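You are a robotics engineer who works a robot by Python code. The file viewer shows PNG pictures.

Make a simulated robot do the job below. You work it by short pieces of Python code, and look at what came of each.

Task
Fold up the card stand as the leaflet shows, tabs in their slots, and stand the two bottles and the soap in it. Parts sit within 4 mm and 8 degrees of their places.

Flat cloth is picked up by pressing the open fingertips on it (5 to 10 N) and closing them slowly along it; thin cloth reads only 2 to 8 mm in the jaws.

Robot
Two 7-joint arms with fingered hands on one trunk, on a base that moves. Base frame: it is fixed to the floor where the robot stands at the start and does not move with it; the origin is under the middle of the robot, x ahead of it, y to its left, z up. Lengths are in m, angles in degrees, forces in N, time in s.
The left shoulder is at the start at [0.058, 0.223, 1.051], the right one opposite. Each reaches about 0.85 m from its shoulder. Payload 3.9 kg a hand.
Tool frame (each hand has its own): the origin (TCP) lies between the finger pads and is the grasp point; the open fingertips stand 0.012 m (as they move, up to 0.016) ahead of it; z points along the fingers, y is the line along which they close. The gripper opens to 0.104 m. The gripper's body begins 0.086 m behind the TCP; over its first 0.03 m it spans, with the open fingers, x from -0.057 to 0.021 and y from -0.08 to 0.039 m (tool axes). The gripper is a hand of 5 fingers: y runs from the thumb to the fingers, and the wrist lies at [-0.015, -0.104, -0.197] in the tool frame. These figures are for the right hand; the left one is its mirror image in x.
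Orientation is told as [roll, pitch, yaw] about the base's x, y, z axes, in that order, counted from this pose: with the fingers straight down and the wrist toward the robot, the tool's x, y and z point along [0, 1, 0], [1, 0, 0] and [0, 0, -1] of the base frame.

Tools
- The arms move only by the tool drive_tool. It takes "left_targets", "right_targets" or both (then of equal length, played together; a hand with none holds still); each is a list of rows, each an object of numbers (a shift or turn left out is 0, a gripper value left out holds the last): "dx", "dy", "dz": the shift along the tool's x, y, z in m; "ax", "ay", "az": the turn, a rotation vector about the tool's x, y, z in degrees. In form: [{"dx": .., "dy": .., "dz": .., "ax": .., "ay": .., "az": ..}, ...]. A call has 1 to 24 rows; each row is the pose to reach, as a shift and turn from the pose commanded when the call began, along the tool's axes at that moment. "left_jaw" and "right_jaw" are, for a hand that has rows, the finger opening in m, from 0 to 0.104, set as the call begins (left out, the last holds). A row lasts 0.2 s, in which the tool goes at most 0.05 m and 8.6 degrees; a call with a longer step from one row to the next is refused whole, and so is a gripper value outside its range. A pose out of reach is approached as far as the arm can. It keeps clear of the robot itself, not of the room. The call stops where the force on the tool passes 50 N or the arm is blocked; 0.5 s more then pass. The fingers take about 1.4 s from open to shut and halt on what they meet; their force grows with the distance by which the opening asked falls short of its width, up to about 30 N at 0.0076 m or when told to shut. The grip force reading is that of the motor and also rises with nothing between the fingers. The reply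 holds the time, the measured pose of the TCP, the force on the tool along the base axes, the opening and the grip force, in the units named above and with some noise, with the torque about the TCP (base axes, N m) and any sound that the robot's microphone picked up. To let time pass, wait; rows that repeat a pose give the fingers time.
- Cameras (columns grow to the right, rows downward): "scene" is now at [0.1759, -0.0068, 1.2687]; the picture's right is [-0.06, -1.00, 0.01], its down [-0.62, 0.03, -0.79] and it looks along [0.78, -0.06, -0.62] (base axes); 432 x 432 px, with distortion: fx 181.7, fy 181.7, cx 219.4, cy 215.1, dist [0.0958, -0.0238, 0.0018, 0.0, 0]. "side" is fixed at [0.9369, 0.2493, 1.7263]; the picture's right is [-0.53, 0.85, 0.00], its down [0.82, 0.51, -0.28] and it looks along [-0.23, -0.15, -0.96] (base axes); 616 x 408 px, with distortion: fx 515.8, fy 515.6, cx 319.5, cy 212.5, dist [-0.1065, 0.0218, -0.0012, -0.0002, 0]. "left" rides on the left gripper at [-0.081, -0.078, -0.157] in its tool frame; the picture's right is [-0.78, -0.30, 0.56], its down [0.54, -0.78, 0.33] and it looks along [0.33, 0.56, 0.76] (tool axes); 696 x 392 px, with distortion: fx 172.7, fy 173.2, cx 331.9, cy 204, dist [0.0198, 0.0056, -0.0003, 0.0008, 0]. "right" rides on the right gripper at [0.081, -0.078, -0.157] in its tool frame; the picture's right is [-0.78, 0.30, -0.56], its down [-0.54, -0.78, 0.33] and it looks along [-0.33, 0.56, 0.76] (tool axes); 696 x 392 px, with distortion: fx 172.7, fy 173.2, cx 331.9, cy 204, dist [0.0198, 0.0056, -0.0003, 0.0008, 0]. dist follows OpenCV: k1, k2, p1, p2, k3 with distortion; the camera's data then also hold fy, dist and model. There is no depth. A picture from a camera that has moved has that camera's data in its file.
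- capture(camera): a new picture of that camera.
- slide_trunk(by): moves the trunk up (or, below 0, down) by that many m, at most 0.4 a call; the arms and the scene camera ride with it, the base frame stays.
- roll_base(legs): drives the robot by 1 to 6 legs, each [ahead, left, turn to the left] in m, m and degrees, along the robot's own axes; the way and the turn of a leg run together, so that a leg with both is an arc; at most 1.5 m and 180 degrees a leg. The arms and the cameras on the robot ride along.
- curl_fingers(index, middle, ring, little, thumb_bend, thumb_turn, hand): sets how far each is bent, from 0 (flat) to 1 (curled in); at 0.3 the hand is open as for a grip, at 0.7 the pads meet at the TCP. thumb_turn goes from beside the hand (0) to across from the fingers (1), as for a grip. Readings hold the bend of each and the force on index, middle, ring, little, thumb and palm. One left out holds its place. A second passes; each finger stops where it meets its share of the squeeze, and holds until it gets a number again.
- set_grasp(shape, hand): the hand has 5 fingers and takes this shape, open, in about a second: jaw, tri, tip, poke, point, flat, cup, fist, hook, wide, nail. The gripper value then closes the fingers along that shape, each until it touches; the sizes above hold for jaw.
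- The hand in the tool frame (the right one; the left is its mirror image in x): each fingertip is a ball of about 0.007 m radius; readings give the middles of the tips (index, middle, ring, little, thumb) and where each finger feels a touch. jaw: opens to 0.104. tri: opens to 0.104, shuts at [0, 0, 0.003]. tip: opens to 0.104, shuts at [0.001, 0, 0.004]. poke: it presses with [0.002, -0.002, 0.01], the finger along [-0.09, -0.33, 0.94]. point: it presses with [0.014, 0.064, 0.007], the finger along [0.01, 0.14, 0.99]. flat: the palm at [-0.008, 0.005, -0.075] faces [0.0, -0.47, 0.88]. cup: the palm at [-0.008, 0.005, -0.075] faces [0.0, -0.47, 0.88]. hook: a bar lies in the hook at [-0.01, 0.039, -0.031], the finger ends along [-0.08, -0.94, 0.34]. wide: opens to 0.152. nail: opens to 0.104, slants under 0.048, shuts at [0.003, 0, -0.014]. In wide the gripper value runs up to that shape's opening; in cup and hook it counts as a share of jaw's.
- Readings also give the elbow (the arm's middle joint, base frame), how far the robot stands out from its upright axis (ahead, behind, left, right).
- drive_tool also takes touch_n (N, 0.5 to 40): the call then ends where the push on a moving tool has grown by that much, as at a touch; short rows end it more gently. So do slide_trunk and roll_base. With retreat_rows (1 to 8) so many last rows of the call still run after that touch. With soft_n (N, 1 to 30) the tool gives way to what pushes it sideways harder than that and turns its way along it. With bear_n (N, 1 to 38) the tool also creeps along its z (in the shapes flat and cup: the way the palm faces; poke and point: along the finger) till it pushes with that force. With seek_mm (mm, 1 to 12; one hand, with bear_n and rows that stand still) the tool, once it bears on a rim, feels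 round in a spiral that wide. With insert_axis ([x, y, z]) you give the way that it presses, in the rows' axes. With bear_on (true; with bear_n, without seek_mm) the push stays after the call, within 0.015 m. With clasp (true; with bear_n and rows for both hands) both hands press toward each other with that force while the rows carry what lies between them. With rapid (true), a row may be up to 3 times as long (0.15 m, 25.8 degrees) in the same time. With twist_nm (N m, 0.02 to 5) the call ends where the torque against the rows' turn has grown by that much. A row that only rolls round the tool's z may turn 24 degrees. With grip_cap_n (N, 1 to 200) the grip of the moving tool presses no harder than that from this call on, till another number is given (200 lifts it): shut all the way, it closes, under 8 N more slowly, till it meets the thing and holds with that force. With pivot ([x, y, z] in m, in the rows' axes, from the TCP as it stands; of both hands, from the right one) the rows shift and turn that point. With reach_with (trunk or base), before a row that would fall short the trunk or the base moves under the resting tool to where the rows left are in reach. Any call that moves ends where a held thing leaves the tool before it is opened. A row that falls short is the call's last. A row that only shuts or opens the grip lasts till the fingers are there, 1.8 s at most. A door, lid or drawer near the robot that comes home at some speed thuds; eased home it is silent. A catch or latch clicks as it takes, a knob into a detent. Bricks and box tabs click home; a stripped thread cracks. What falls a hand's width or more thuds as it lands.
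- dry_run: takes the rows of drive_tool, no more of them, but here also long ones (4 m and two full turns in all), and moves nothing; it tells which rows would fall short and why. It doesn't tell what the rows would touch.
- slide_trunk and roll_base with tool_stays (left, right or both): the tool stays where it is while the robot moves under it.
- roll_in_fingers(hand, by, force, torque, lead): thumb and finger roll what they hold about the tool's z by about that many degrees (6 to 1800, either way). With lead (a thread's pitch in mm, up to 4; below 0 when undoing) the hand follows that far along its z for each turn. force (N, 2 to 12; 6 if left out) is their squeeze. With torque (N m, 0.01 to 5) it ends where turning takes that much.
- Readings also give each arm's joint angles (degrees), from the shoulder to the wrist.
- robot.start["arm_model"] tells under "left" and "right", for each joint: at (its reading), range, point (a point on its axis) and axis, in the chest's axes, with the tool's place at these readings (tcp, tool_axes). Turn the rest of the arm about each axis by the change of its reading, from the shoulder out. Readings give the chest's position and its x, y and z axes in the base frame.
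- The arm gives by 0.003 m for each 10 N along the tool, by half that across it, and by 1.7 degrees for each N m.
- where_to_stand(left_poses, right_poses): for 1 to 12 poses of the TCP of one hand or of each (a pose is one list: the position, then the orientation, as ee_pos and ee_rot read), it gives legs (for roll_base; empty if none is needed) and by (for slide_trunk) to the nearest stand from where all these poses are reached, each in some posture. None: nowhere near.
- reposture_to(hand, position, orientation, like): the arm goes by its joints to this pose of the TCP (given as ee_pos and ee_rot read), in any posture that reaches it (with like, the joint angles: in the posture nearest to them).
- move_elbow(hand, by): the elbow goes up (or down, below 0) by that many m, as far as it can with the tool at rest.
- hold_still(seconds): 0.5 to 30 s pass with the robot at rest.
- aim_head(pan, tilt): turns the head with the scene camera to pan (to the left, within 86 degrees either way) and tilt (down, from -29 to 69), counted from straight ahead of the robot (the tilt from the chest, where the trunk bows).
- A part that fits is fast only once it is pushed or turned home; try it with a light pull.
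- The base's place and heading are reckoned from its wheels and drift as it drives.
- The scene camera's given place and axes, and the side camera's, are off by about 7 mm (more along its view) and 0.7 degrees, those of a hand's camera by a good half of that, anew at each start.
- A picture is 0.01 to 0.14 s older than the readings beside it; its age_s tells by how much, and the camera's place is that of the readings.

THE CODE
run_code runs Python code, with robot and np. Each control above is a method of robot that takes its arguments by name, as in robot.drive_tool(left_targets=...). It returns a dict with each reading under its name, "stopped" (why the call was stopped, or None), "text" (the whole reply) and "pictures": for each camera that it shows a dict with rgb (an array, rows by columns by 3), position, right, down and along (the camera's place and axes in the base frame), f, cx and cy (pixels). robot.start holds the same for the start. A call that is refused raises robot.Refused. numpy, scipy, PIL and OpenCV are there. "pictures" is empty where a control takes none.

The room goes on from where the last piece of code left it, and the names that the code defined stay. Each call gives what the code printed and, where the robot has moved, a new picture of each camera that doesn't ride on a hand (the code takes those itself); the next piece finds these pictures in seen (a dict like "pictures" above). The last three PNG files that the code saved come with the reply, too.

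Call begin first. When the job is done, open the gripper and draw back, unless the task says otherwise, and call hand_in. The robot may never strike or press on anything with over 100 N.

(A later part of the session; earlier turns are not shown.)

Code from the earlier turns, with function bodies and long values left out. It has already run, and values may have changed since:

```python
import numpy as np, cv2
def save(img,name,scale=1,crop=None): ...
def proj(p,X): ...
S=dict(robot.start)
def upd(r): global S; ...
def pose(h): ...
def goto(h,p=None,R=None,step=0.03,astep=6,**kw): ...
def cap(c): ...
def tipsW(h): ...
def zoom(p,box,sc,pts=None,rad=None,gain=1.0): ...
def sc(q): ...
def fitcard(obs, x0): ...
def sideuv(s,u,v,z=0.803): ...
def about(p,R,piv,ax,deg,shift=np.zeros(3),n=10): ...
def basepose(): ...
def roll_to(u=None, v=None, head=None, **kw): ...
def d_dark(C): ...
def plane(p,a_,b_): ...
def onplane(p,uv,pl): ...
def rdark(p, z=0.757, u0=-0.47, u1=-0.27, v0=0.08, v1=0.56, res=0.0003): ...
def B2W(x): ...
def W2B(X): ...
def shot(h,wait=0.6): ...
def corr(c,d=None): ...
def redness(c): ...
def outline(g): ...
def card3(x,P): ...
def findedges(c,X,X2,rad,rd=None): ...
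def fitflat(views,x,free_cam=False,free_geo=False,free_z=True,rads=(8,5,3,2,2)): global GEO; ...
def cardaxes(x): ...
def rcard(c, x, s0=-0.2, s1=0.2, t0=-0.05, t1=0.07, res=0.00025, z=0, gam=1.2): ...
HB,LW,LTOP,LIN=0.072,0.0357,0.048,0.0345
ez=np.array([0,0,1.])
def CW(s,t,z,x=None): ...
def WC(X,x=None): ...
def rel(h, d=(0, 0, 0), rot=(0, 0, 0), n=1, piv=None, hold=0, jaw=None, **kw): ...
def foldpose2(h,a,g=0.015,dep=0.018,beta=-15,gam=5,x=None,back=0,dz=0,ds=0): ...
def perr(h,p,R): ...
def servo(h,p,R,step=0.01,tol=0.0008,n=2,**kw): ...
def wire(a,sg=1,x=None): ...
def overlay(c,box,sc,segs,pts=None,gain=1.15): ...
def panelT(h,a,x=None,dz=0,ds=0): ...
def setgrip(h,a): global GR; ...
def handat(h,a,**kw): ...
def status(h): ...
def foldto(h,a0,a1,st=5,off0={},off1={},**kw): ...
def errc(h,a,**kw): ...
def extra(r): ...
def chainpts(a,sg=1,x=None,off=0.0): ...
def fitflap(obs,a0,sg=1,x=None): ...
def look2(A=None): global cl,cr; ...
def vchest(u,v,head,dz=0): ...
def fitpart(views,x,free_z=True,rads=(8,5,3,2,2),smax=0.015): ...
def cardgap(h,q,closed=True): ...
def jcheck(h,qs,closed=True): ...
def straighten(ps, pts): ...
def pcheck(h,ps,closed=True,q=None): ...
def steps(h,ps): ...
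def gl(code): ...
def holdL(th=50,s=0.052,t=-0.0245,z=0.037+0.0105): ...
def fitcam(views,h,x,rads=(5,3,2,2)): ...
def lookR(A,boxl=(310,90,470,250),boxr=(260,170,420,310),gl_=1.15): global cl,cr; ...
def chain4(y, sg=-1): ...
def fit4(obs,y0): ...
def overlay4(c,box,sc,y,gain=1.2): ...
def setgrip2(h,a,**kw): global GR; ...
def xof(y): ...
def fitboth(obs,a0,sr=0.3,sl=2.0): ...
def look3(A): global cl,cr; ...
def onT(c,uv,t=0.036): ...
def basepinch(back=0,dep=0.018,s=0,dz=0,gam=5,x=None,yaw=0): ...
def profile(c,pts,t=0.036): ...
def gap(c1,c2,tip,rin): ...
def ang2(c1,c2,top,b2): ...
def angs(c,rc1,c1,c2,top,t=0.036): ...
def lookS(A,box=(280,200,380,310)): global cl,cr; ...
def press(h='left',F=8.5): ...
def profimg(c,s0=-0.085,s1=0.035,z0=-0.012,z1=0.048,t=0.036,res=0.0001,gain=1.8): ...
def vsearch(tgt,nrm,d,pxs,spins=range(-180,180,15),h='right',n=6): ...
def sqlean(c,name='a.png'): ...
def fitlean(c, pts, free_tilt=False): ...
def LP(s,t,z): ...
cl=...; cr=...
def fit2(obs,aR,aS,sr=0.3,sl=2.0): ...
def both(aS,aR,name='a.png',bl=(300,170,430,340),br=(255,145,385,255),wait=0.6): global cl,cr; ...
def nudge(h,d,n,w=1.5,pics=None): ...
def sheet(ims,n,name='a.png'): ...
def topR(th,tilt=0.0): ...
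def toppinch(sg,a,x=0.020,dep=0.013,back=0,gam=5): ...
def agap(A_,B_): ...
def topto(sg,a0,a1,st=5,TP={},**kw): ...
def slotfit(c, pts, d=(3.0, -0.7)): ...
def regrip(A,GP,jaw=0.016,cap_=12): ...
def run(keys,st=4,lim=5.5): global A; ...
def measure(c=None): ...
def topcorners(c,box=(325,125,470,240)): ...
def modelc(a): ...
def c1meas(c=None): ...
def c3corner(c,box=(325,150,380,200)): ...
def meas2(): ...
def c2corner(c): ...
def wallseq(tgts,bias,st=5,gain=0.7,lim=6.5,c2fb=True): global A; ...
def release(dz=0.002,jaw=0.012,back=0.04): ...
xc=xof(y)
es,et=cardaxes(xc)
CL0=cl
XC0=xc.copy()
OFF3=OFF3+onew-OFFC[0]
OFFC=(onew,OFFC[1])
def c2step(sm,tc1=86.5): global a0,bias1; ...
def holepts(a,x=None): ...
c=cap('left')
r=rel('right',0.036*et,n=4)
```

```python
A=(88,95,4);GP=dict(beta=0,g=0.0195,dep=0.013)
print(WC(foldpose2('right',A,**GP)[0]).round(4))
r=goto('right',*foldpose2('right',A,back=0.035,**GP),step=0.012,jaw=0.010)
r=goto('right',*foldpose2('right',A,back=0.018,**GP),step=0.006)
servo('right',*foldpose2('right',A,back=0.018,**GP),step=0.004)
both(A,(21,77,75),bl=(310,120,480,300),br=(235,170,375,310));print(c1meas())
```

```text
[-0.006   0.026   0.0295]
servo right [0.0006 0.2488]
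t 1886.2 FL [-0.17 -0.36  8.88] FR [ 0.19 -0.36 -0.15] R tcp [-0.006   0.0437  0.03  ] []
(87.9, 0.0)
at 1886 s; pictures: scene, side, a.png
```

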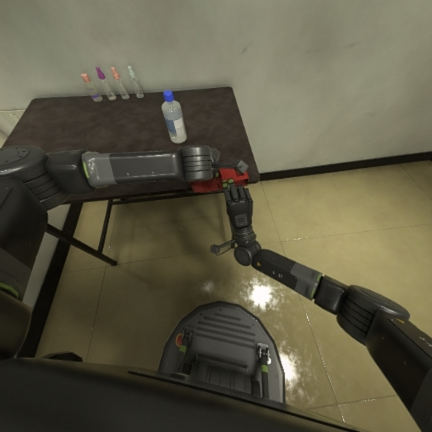

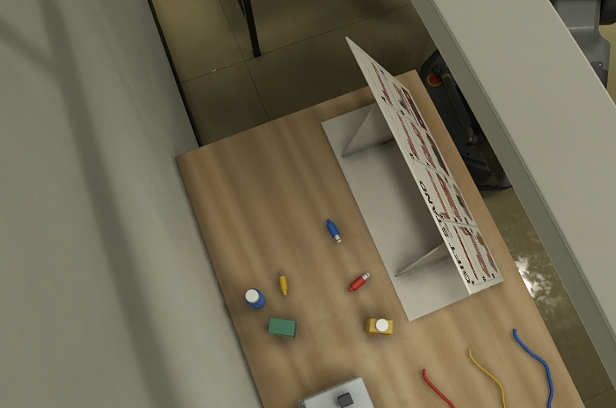

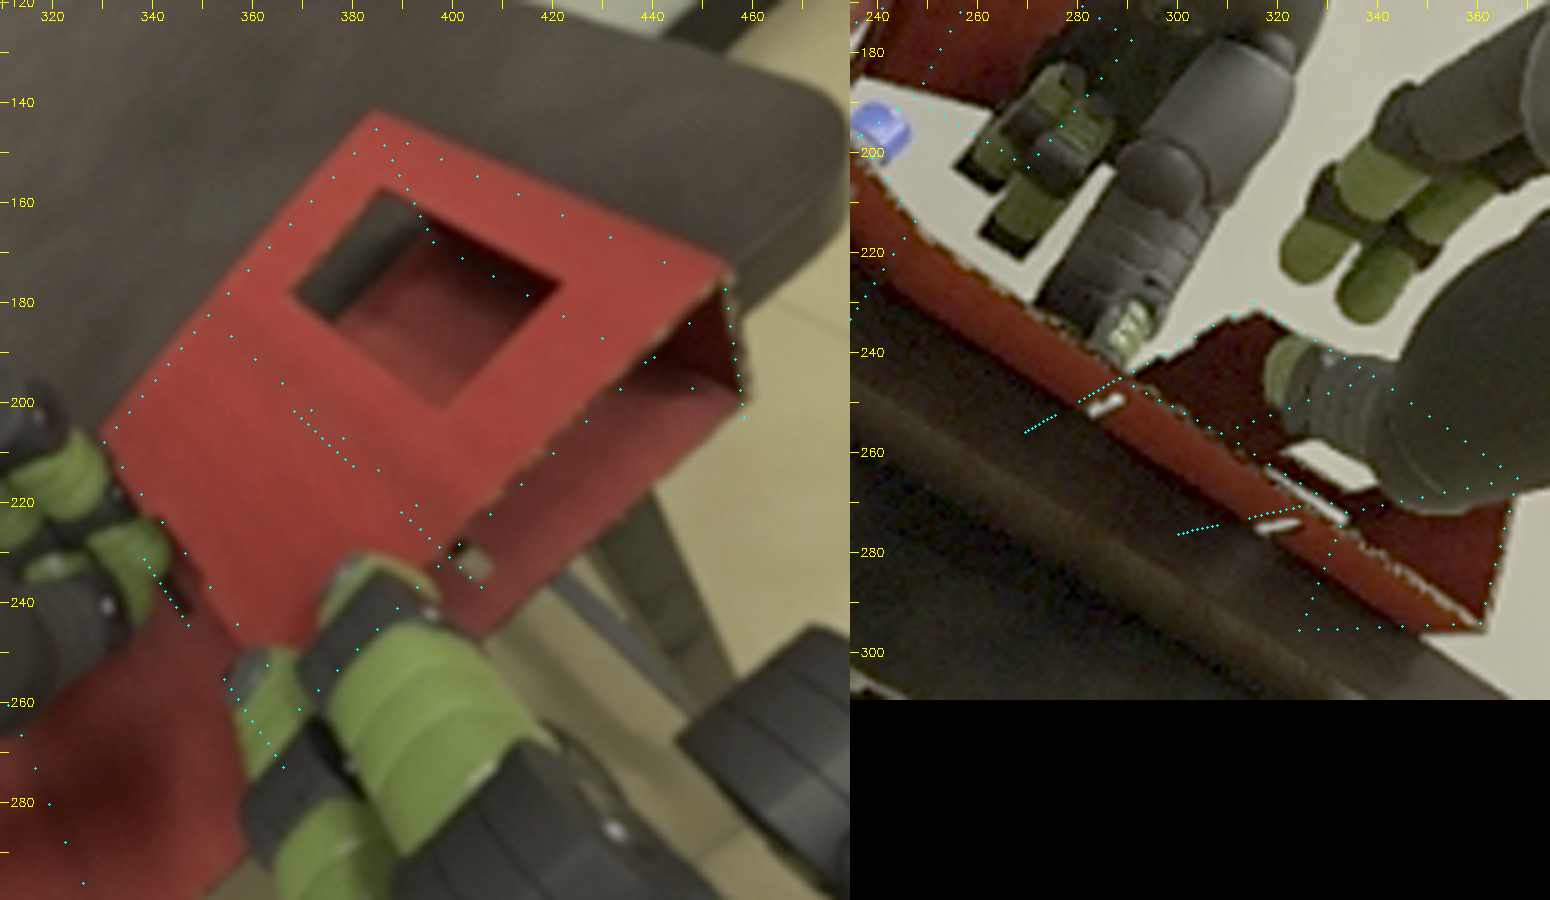

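```python
r=goto('right',*foldpose2('right',A,**GP),step=0.005,touch_n=3.5);print(r['stopped'])
servo('right',*foldpose2('right',A,**GP),step=0.004)
print(c1meas())
r=rel('right',(0,0,0),n=1,hold=2,jaw=0.0,grip_cap_n=12);extra(r)
upd(robot.hold_still(seconds=0.5));setgrip('right',A)
o_,Rp=panelT('right',A);print(((tipsW('right')[[0,1,4]]-o_)@Rp).round(4).tolist())
both(A,(21,77,75),bl=(310,120,480,300),br=(235,170,375,310));print(c1meas())
```

```text
None
servo right [0.0006 0.2243]
(87.9, 0.0)
[]
grip [ 0.0192 -0.0251  0.0004]
[[0.0278, -0.0216, -0.0055], [0.0101, -0.021, -0.0052], [0.0195, -0.0211, 0.0073]]
t 1893.1 FL [-0.65  0.23  8.55] FR [-0.   -1.26 -0.29] R tcp [-0.0063  0.0251  0.0295] []
(87.8, 0.1)
at 1893 s; pictures: scene, side, a.png
```

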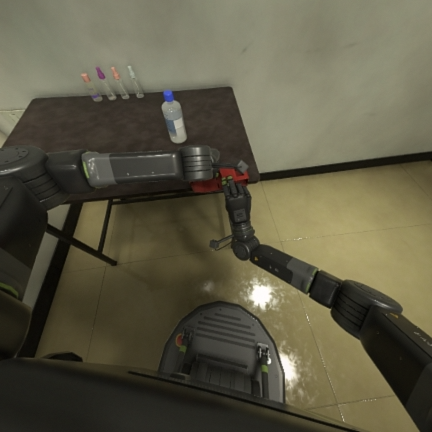

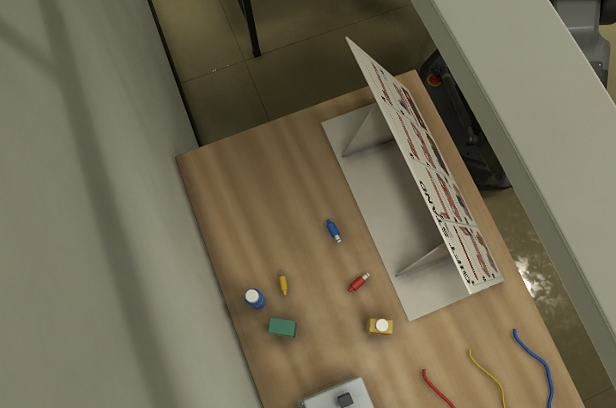

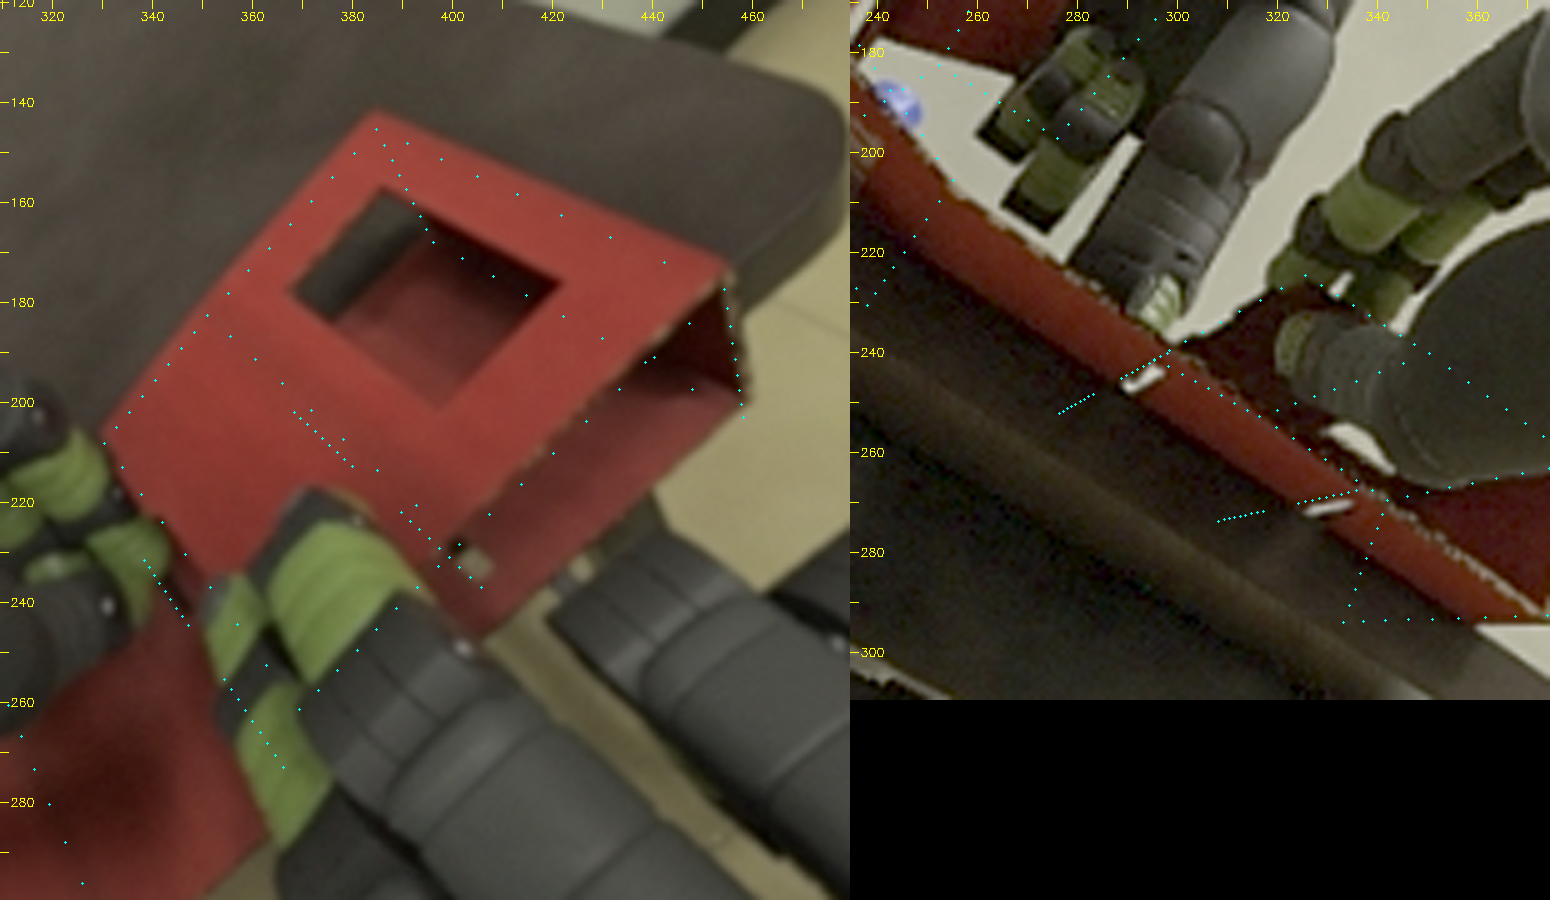

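```python
bias=np.array([0.,0.])
wallseq([(88,92,20),(88,90,42),(87,88.5,60)],bias)
both(A,(21,77,75),bl=(310,120,480,300),br=(255,170,395,310));print(bias)
```

```text
(88.0, 92.0, 20) err [-0.0011  0.0016  0.    ] FR [ 0.1 -1.1 -0. ] FL [-0.1  0.4  8.7] [  46.   16.  -82.   74. -116.  -64.  127.] []
    meas [86.8 99.2] 0.0 17.2
(88.8, 89.2, 42) err [ 0.0009 -0.0005  0.0005] FR [-0.1  1.8  0.2] FL [-0.2 -0.6  8.7] [  51.   22.  -84.   79. -120.  -52.  116.] []
    meas [90.5 85.6] 0.2 0.2
(86.1, 90.7, 60) err [-0.0014 -0.0006 -0.0007] FR [-0.2  0.9 -0.4] FL [-0.2 -0.9  8.4] [  55.   27.  -86.   84. -122.  -41.  108.] []
    meas [87.3 87.1] 0.5 0.5
t 1900.3 FL [-0.   -0.8   8.46] FR [-0.03  1.38 -0.34] R tcp [-0.0177  0.0245  0.0204] []
[-1.12  3.22]
at 1900 s; pictures: scene, side, a.png
```

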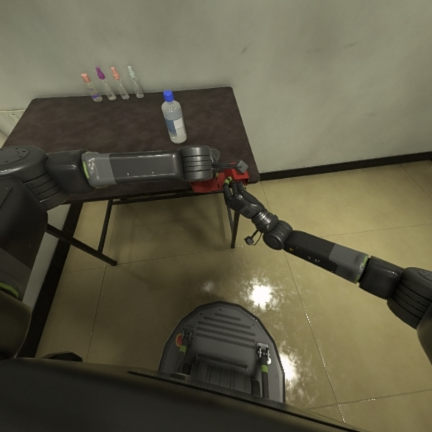

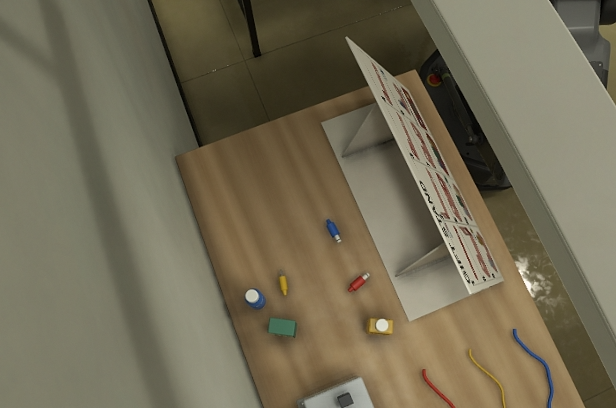

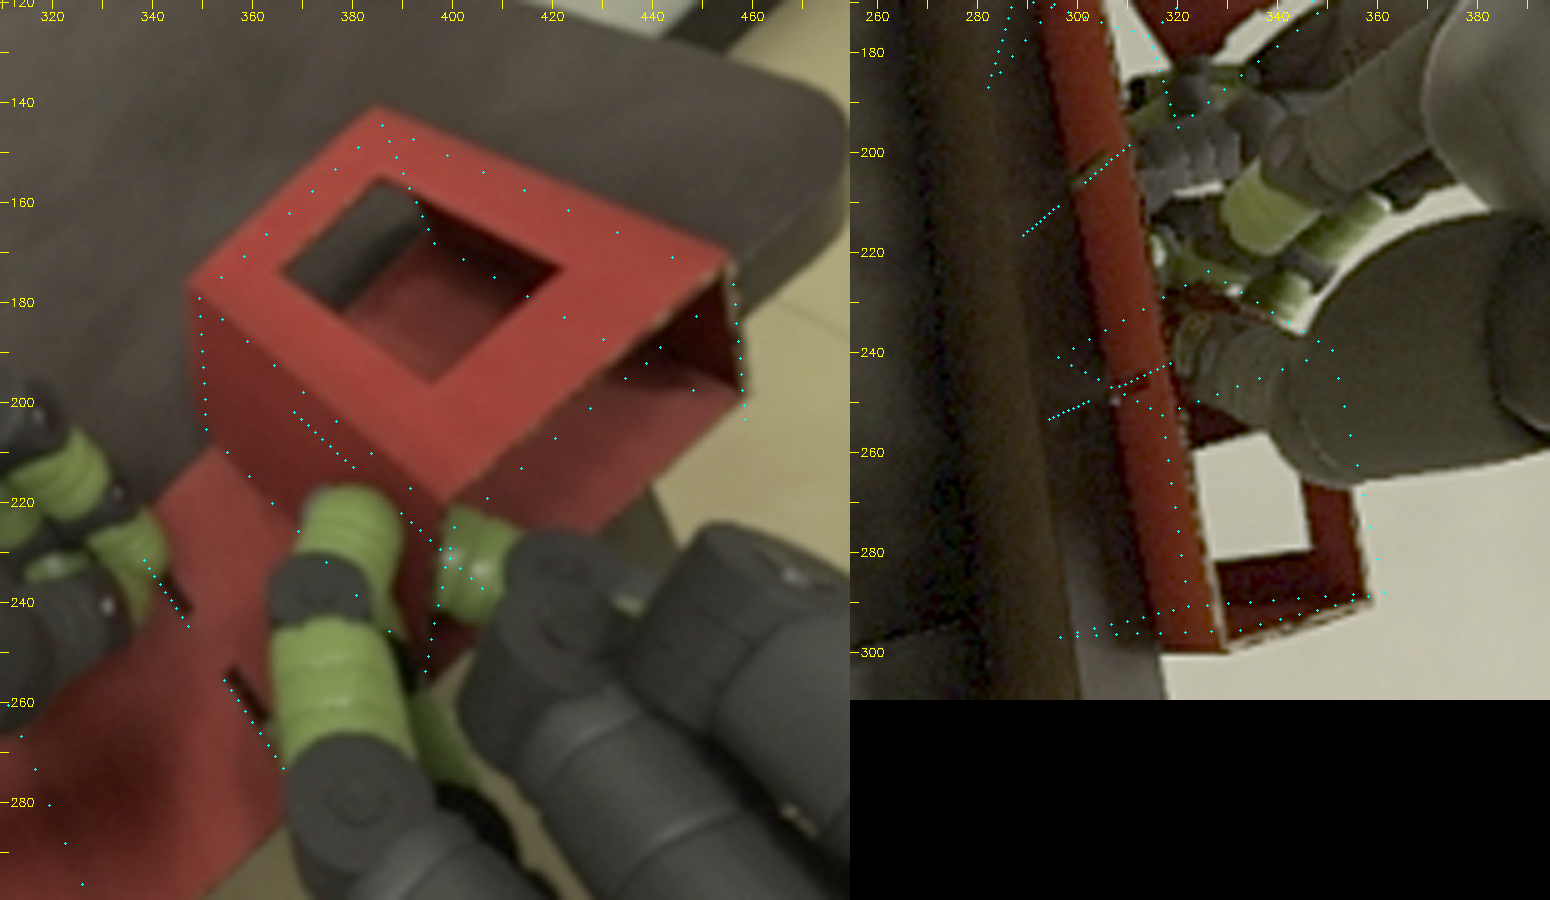

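```python
wallseq([(86.5,87,72),(86,86.5,84),(86,86.5,95),(85.5,86.5,105)],bias)
both(A,(21,77,75),bl=(310,120,480,300),br=(255,170,395,310));print(bias)
```

```text
(85.4, 90.2, 72) err [0.0006 0.0005 0.0011] FR [ 0.3 -1.4  0.3] FL [-0.1 -0.3  8.6] [  57.   29.  -86.   88. -122.  -33.  101.] []
    meas [88.2 83.8] 0.4 0.2
(83.7, 92.0, 84) err [-0.0001 -0.0002 -0.0007] FR [ 0.2  0.6 -0.4] FL [ 0.1 -0.6  8.6] [  59.   32.  -85.   92. -122.  -22.   94.] []
    meas [87.3 85.2] 0.5 0.6
(82.8, 92.9, 95) err [ 0.0007  0.0004 -0.0004] FR [ 0.  -0.5  0.2] FL [-0.1 -0.4  8.6] [  58.   33.  -81.   96. -120.  -10.   84.] []
    meas [87.  84.2] 0.4 0.8
(81.6, 94.5, 105) err [-0.0004 -0.0004 -0.0007] FR [ 0.2  0.9 -0.1] FL [ 0.1 -0.7  8.6] [  55.   33.  -74.   98. -123.    2.   77.] []
    meas [85.3 86.5] 0.5 0.6
t 1909.0 FL [ 0.13 -0.43  8.41] FR [0.31 0.84 0.21] R tcp [-0.0337  0.0247  0.0181] []
[-3.78  7.98]
at 1909 s; pictures: scene, side, a.png
```

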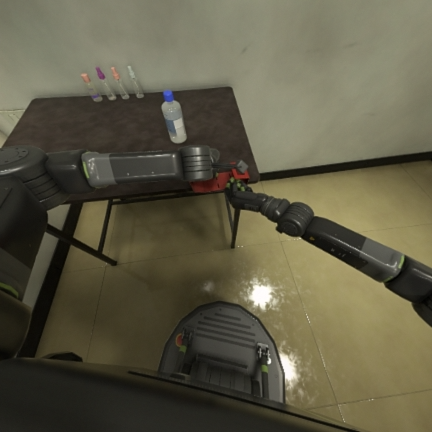

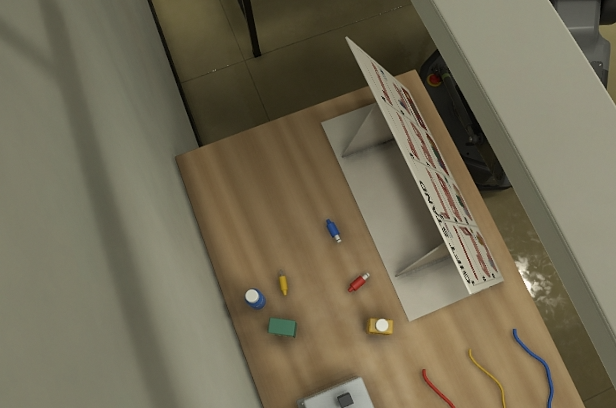

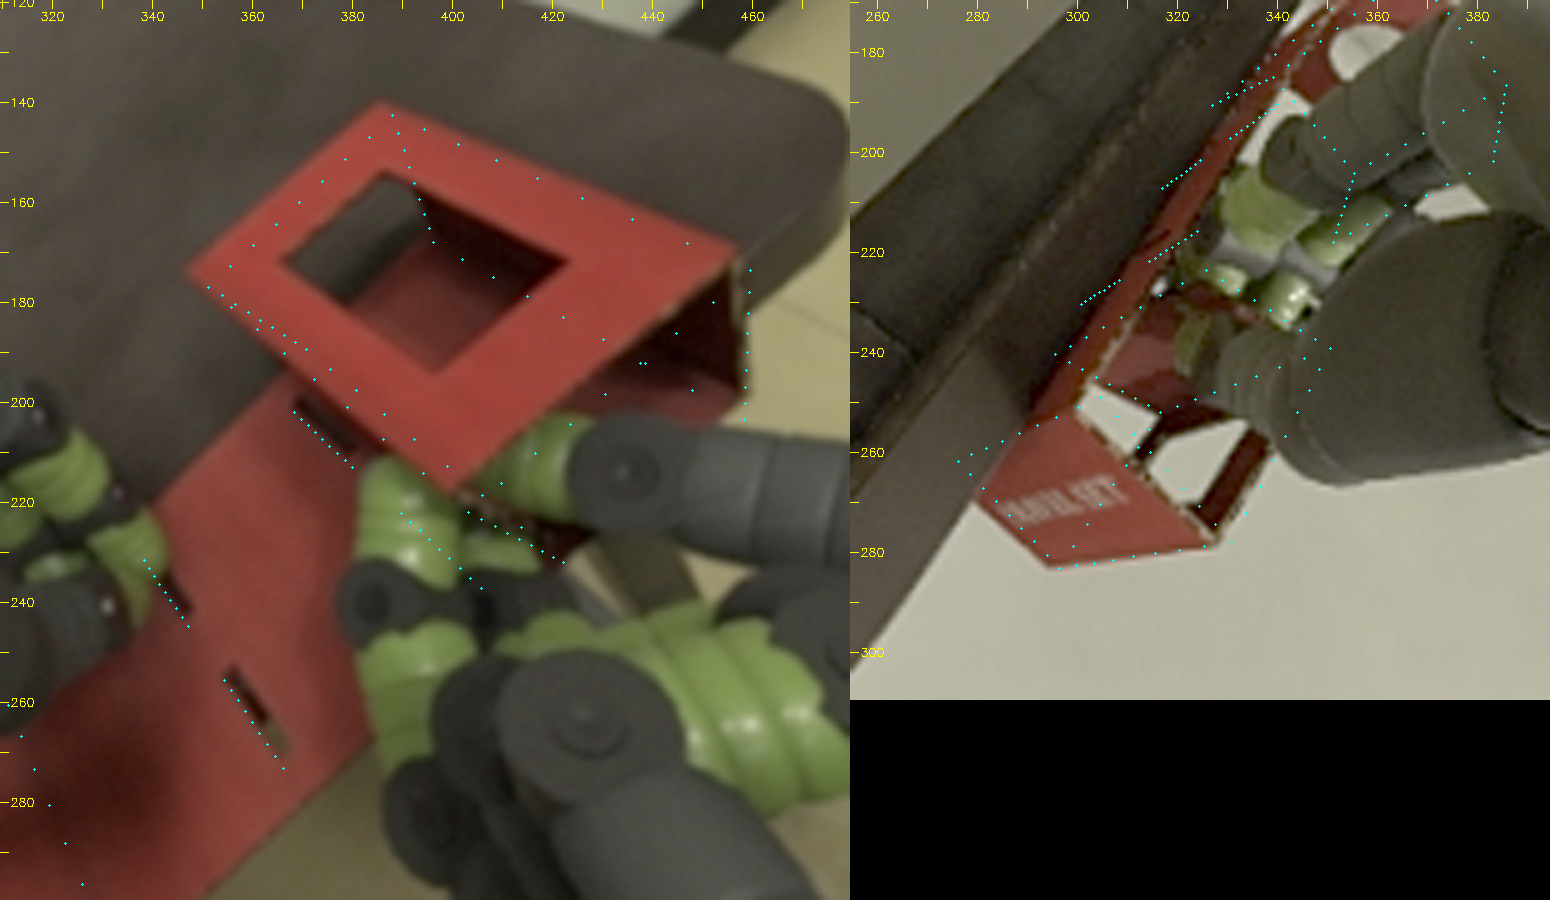

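```python
wallseq([(86,87.5,113),(86.5,88,121)],bias)
both(A,(21,77,75),bl=(310,120,480,300),br=(255,170,395,310));print(bias)
save(zoom(cr,(270,190,380,300),9,gain=2.2),'c.png')
save(profimg(cr,s0=-0.09,s1=0.0,gain=2.2),'b.png')
```

```text
(82.2, 95.5, 113) err [0.0012 0.0008 0.0011] FR [-0.5 -0.6  0.1] FL [ 0.1 -0.5  9.1] [  54.   32.  -70.  101. -133.   14.   79.] []
    meas [88.1 84.6] 0.4 0.6
(81.3, 98.0, 121) err [-0.0005  0.0005  0.0007] FR [1.6 0.1 2.9] FL [-0.3 -0.5  8.5] [  54.   32.  -68.  103. -138.   23.   78.] []
    meas [87.7 85.6] 0.7 1.0
t 1914.0 FL [-0.33 -0.32  8.4 ] FR [1.75 0.3  2.64] R tcp [-0.04    0.0257  0.0192] []
[-6.09 11.69]
at 1914 s; pictures: scene, side, a.png, c.png, b.png
```

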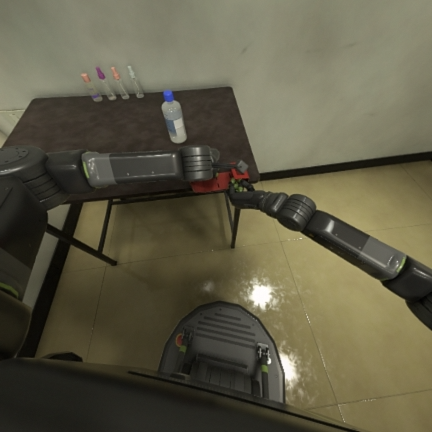

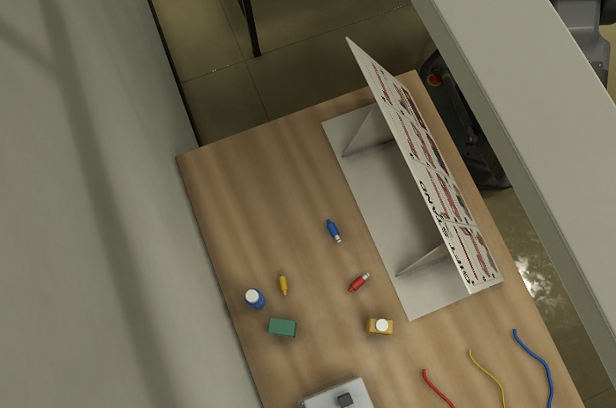

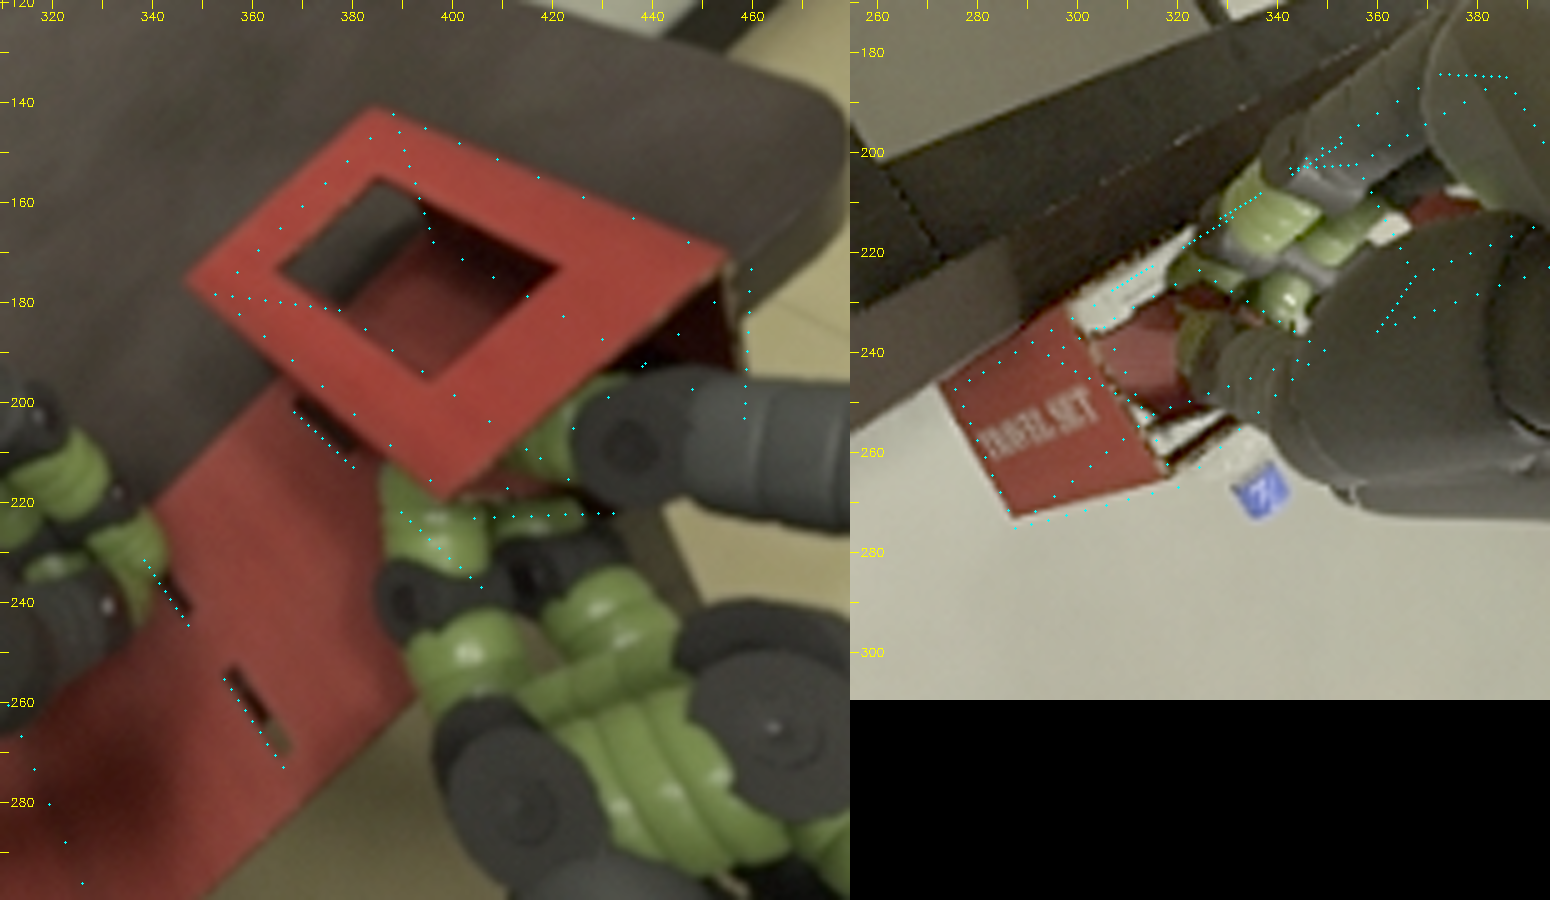

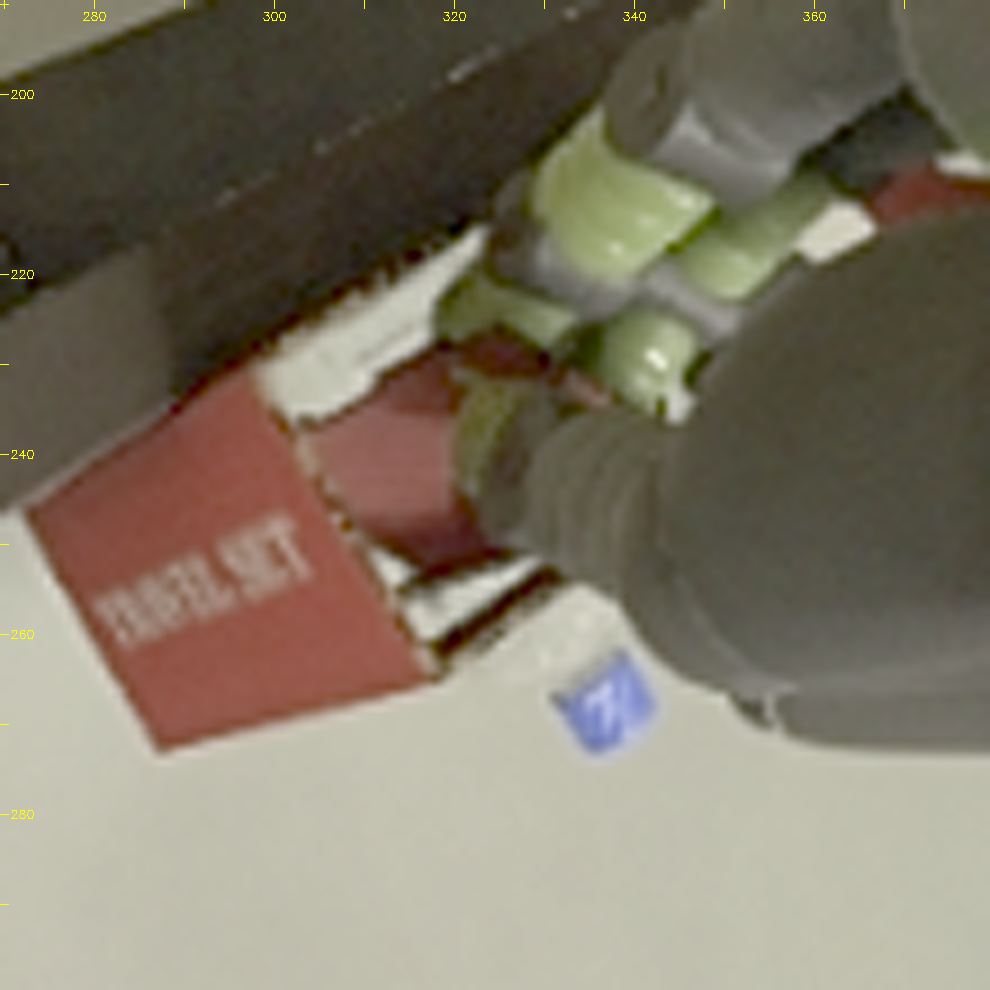

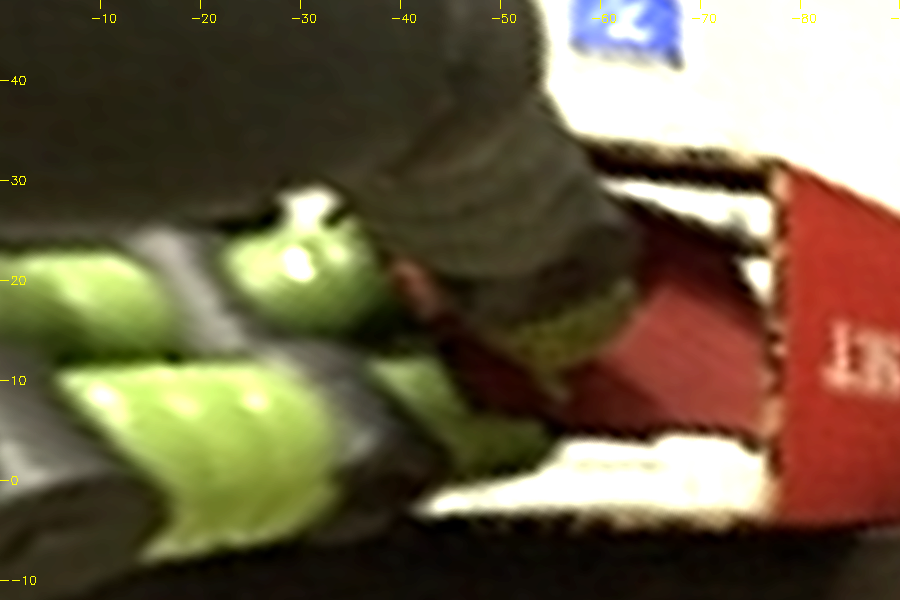

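```python
bias=np.array([-5.0,10.0])
wallseq([(86.5,87.5,113),(86.5,87,106),(86.5,87,100)],bias)
both(A,(21,77,75),bl=(310,120,480,300),br=(255,170,395,310));print(bias)
save(profimg(cr,s0=-0.09,s1=0.0,gain=2.2),'b.png')
```

```text
(81.5, 97.5, 113) err [-0.0015 -0.0005  0.0016] FR [-1.6  0.8  3.5] FL [ 0.3 -0.5  8.7] [  54.   32.  -69.  101. -132.   15.   77.] []
    meas [88.7 85.9] 0.4 0.6
(80.0, 98.1, 106) err [ 0.0014 -0.0008  0.0001] FR [-3.   1.6  5.8] FL [ 0.8 -0.5  8.7] [  55.   33.  -73.   99. -125.    5.   77.] []
limit
    meas [90.  84.8] 0.3 0.7
t 1918.1 FL [ 0.89 -0.8   8.72] FR [-3.13  1.41  5.19] R tcp [-0.0335  0.0251  0.017 ] []
[-8.99 12.66]
at 1918 s; pictures: scene, side, a.png, b.png
```

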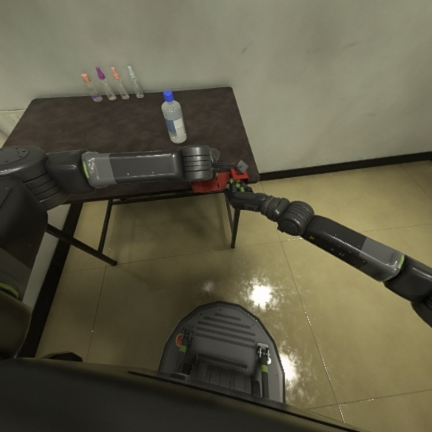

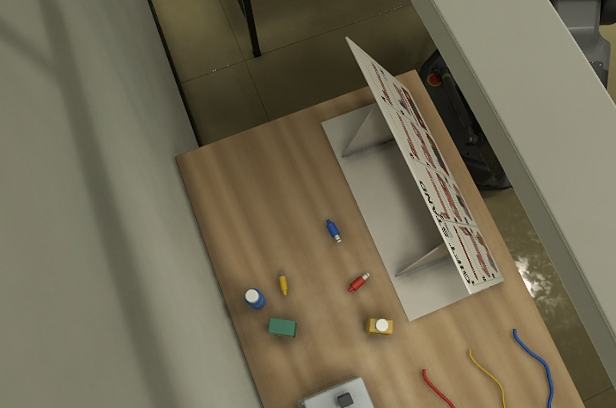

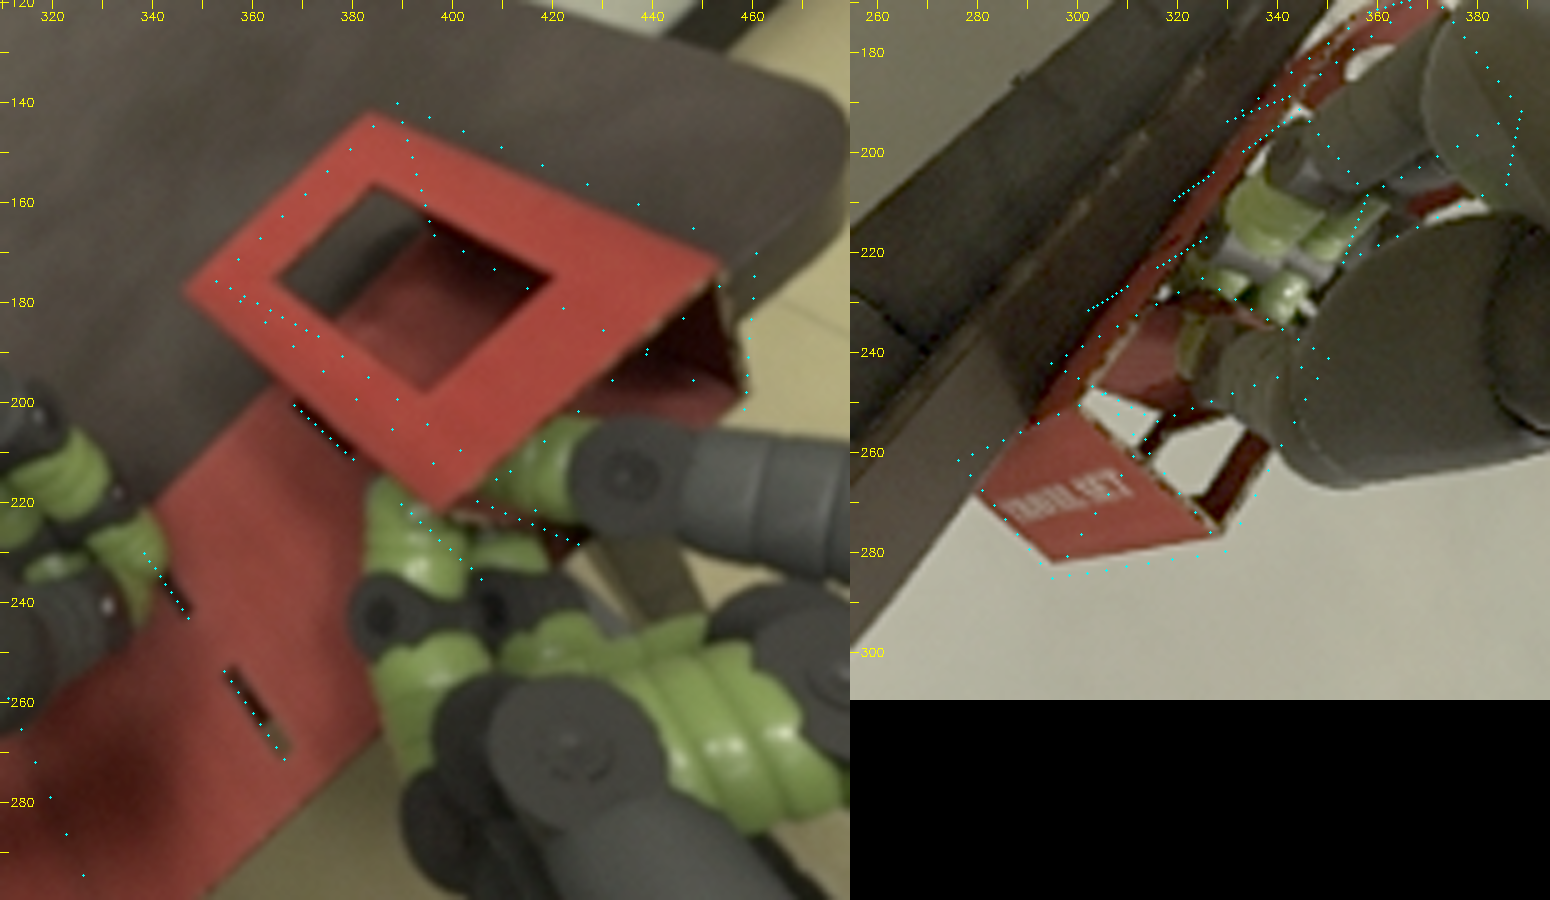

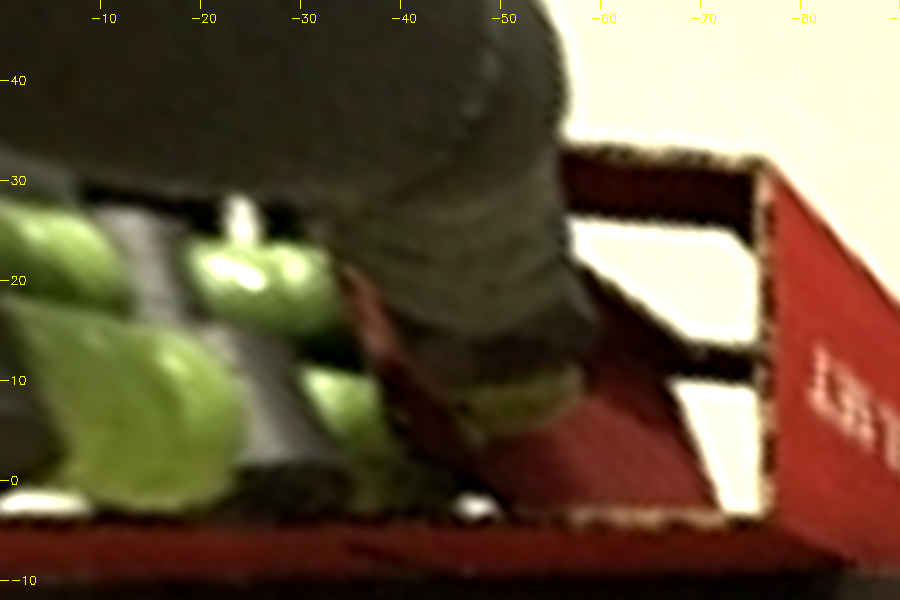

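```python
r=rel('right',0.0012*ez-0.0005*es,n=1,hold=2);upd(robot.hold_still(seconds=0.7));print(WC(xc[:3]+np.array(S['right_mean force'])).round(1),WC(pose('right')[0]).round(4),meas2())
```

```text
[-1.   1.6  2.9] [-0.034   0.0251  0.0171] (array([88.2, 86.6]), 0.4, 0.8)
at 1919 s; pictures: scene, side
```

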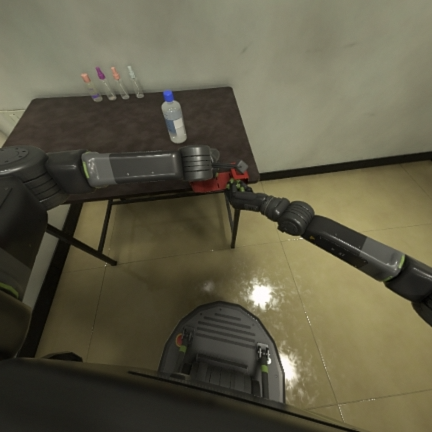

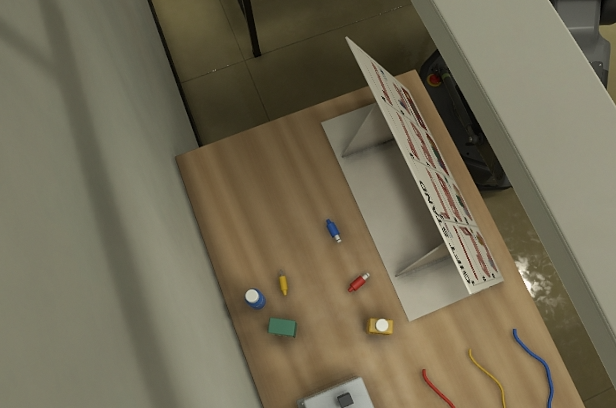

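```python
r=rel('right',0.003*ez,n=2,hold=3,jaw=0.011);extra(r)
upd(robot.hold_still(seconds=0.7));print(WC(xc[:3]+np.array(S['right_mean force'])).round(1),WC(pose('right')[0]).round(4),meas2())
both((88,90,100),(21,77,75),bl=(310,120,480,300),br=(255,170,395,310))
save(profimg(cr,s0=-0.09,s1=0.0,gain=2.2),'b.png')
```

```text
[]
[-0.5  1.2  3.4] [-0.0351  0.0255  0.0204] (array([85.5, 86.6]), 0.6, 0.8)
t 1922.3 FL [ 0.18 -0.96  8.73] FR [0.16 0.92 3.62] R tcp [-0.0334  0.0244  0.0215] []
at 1922 s; pictures: scene, side, a.png, b.png
```

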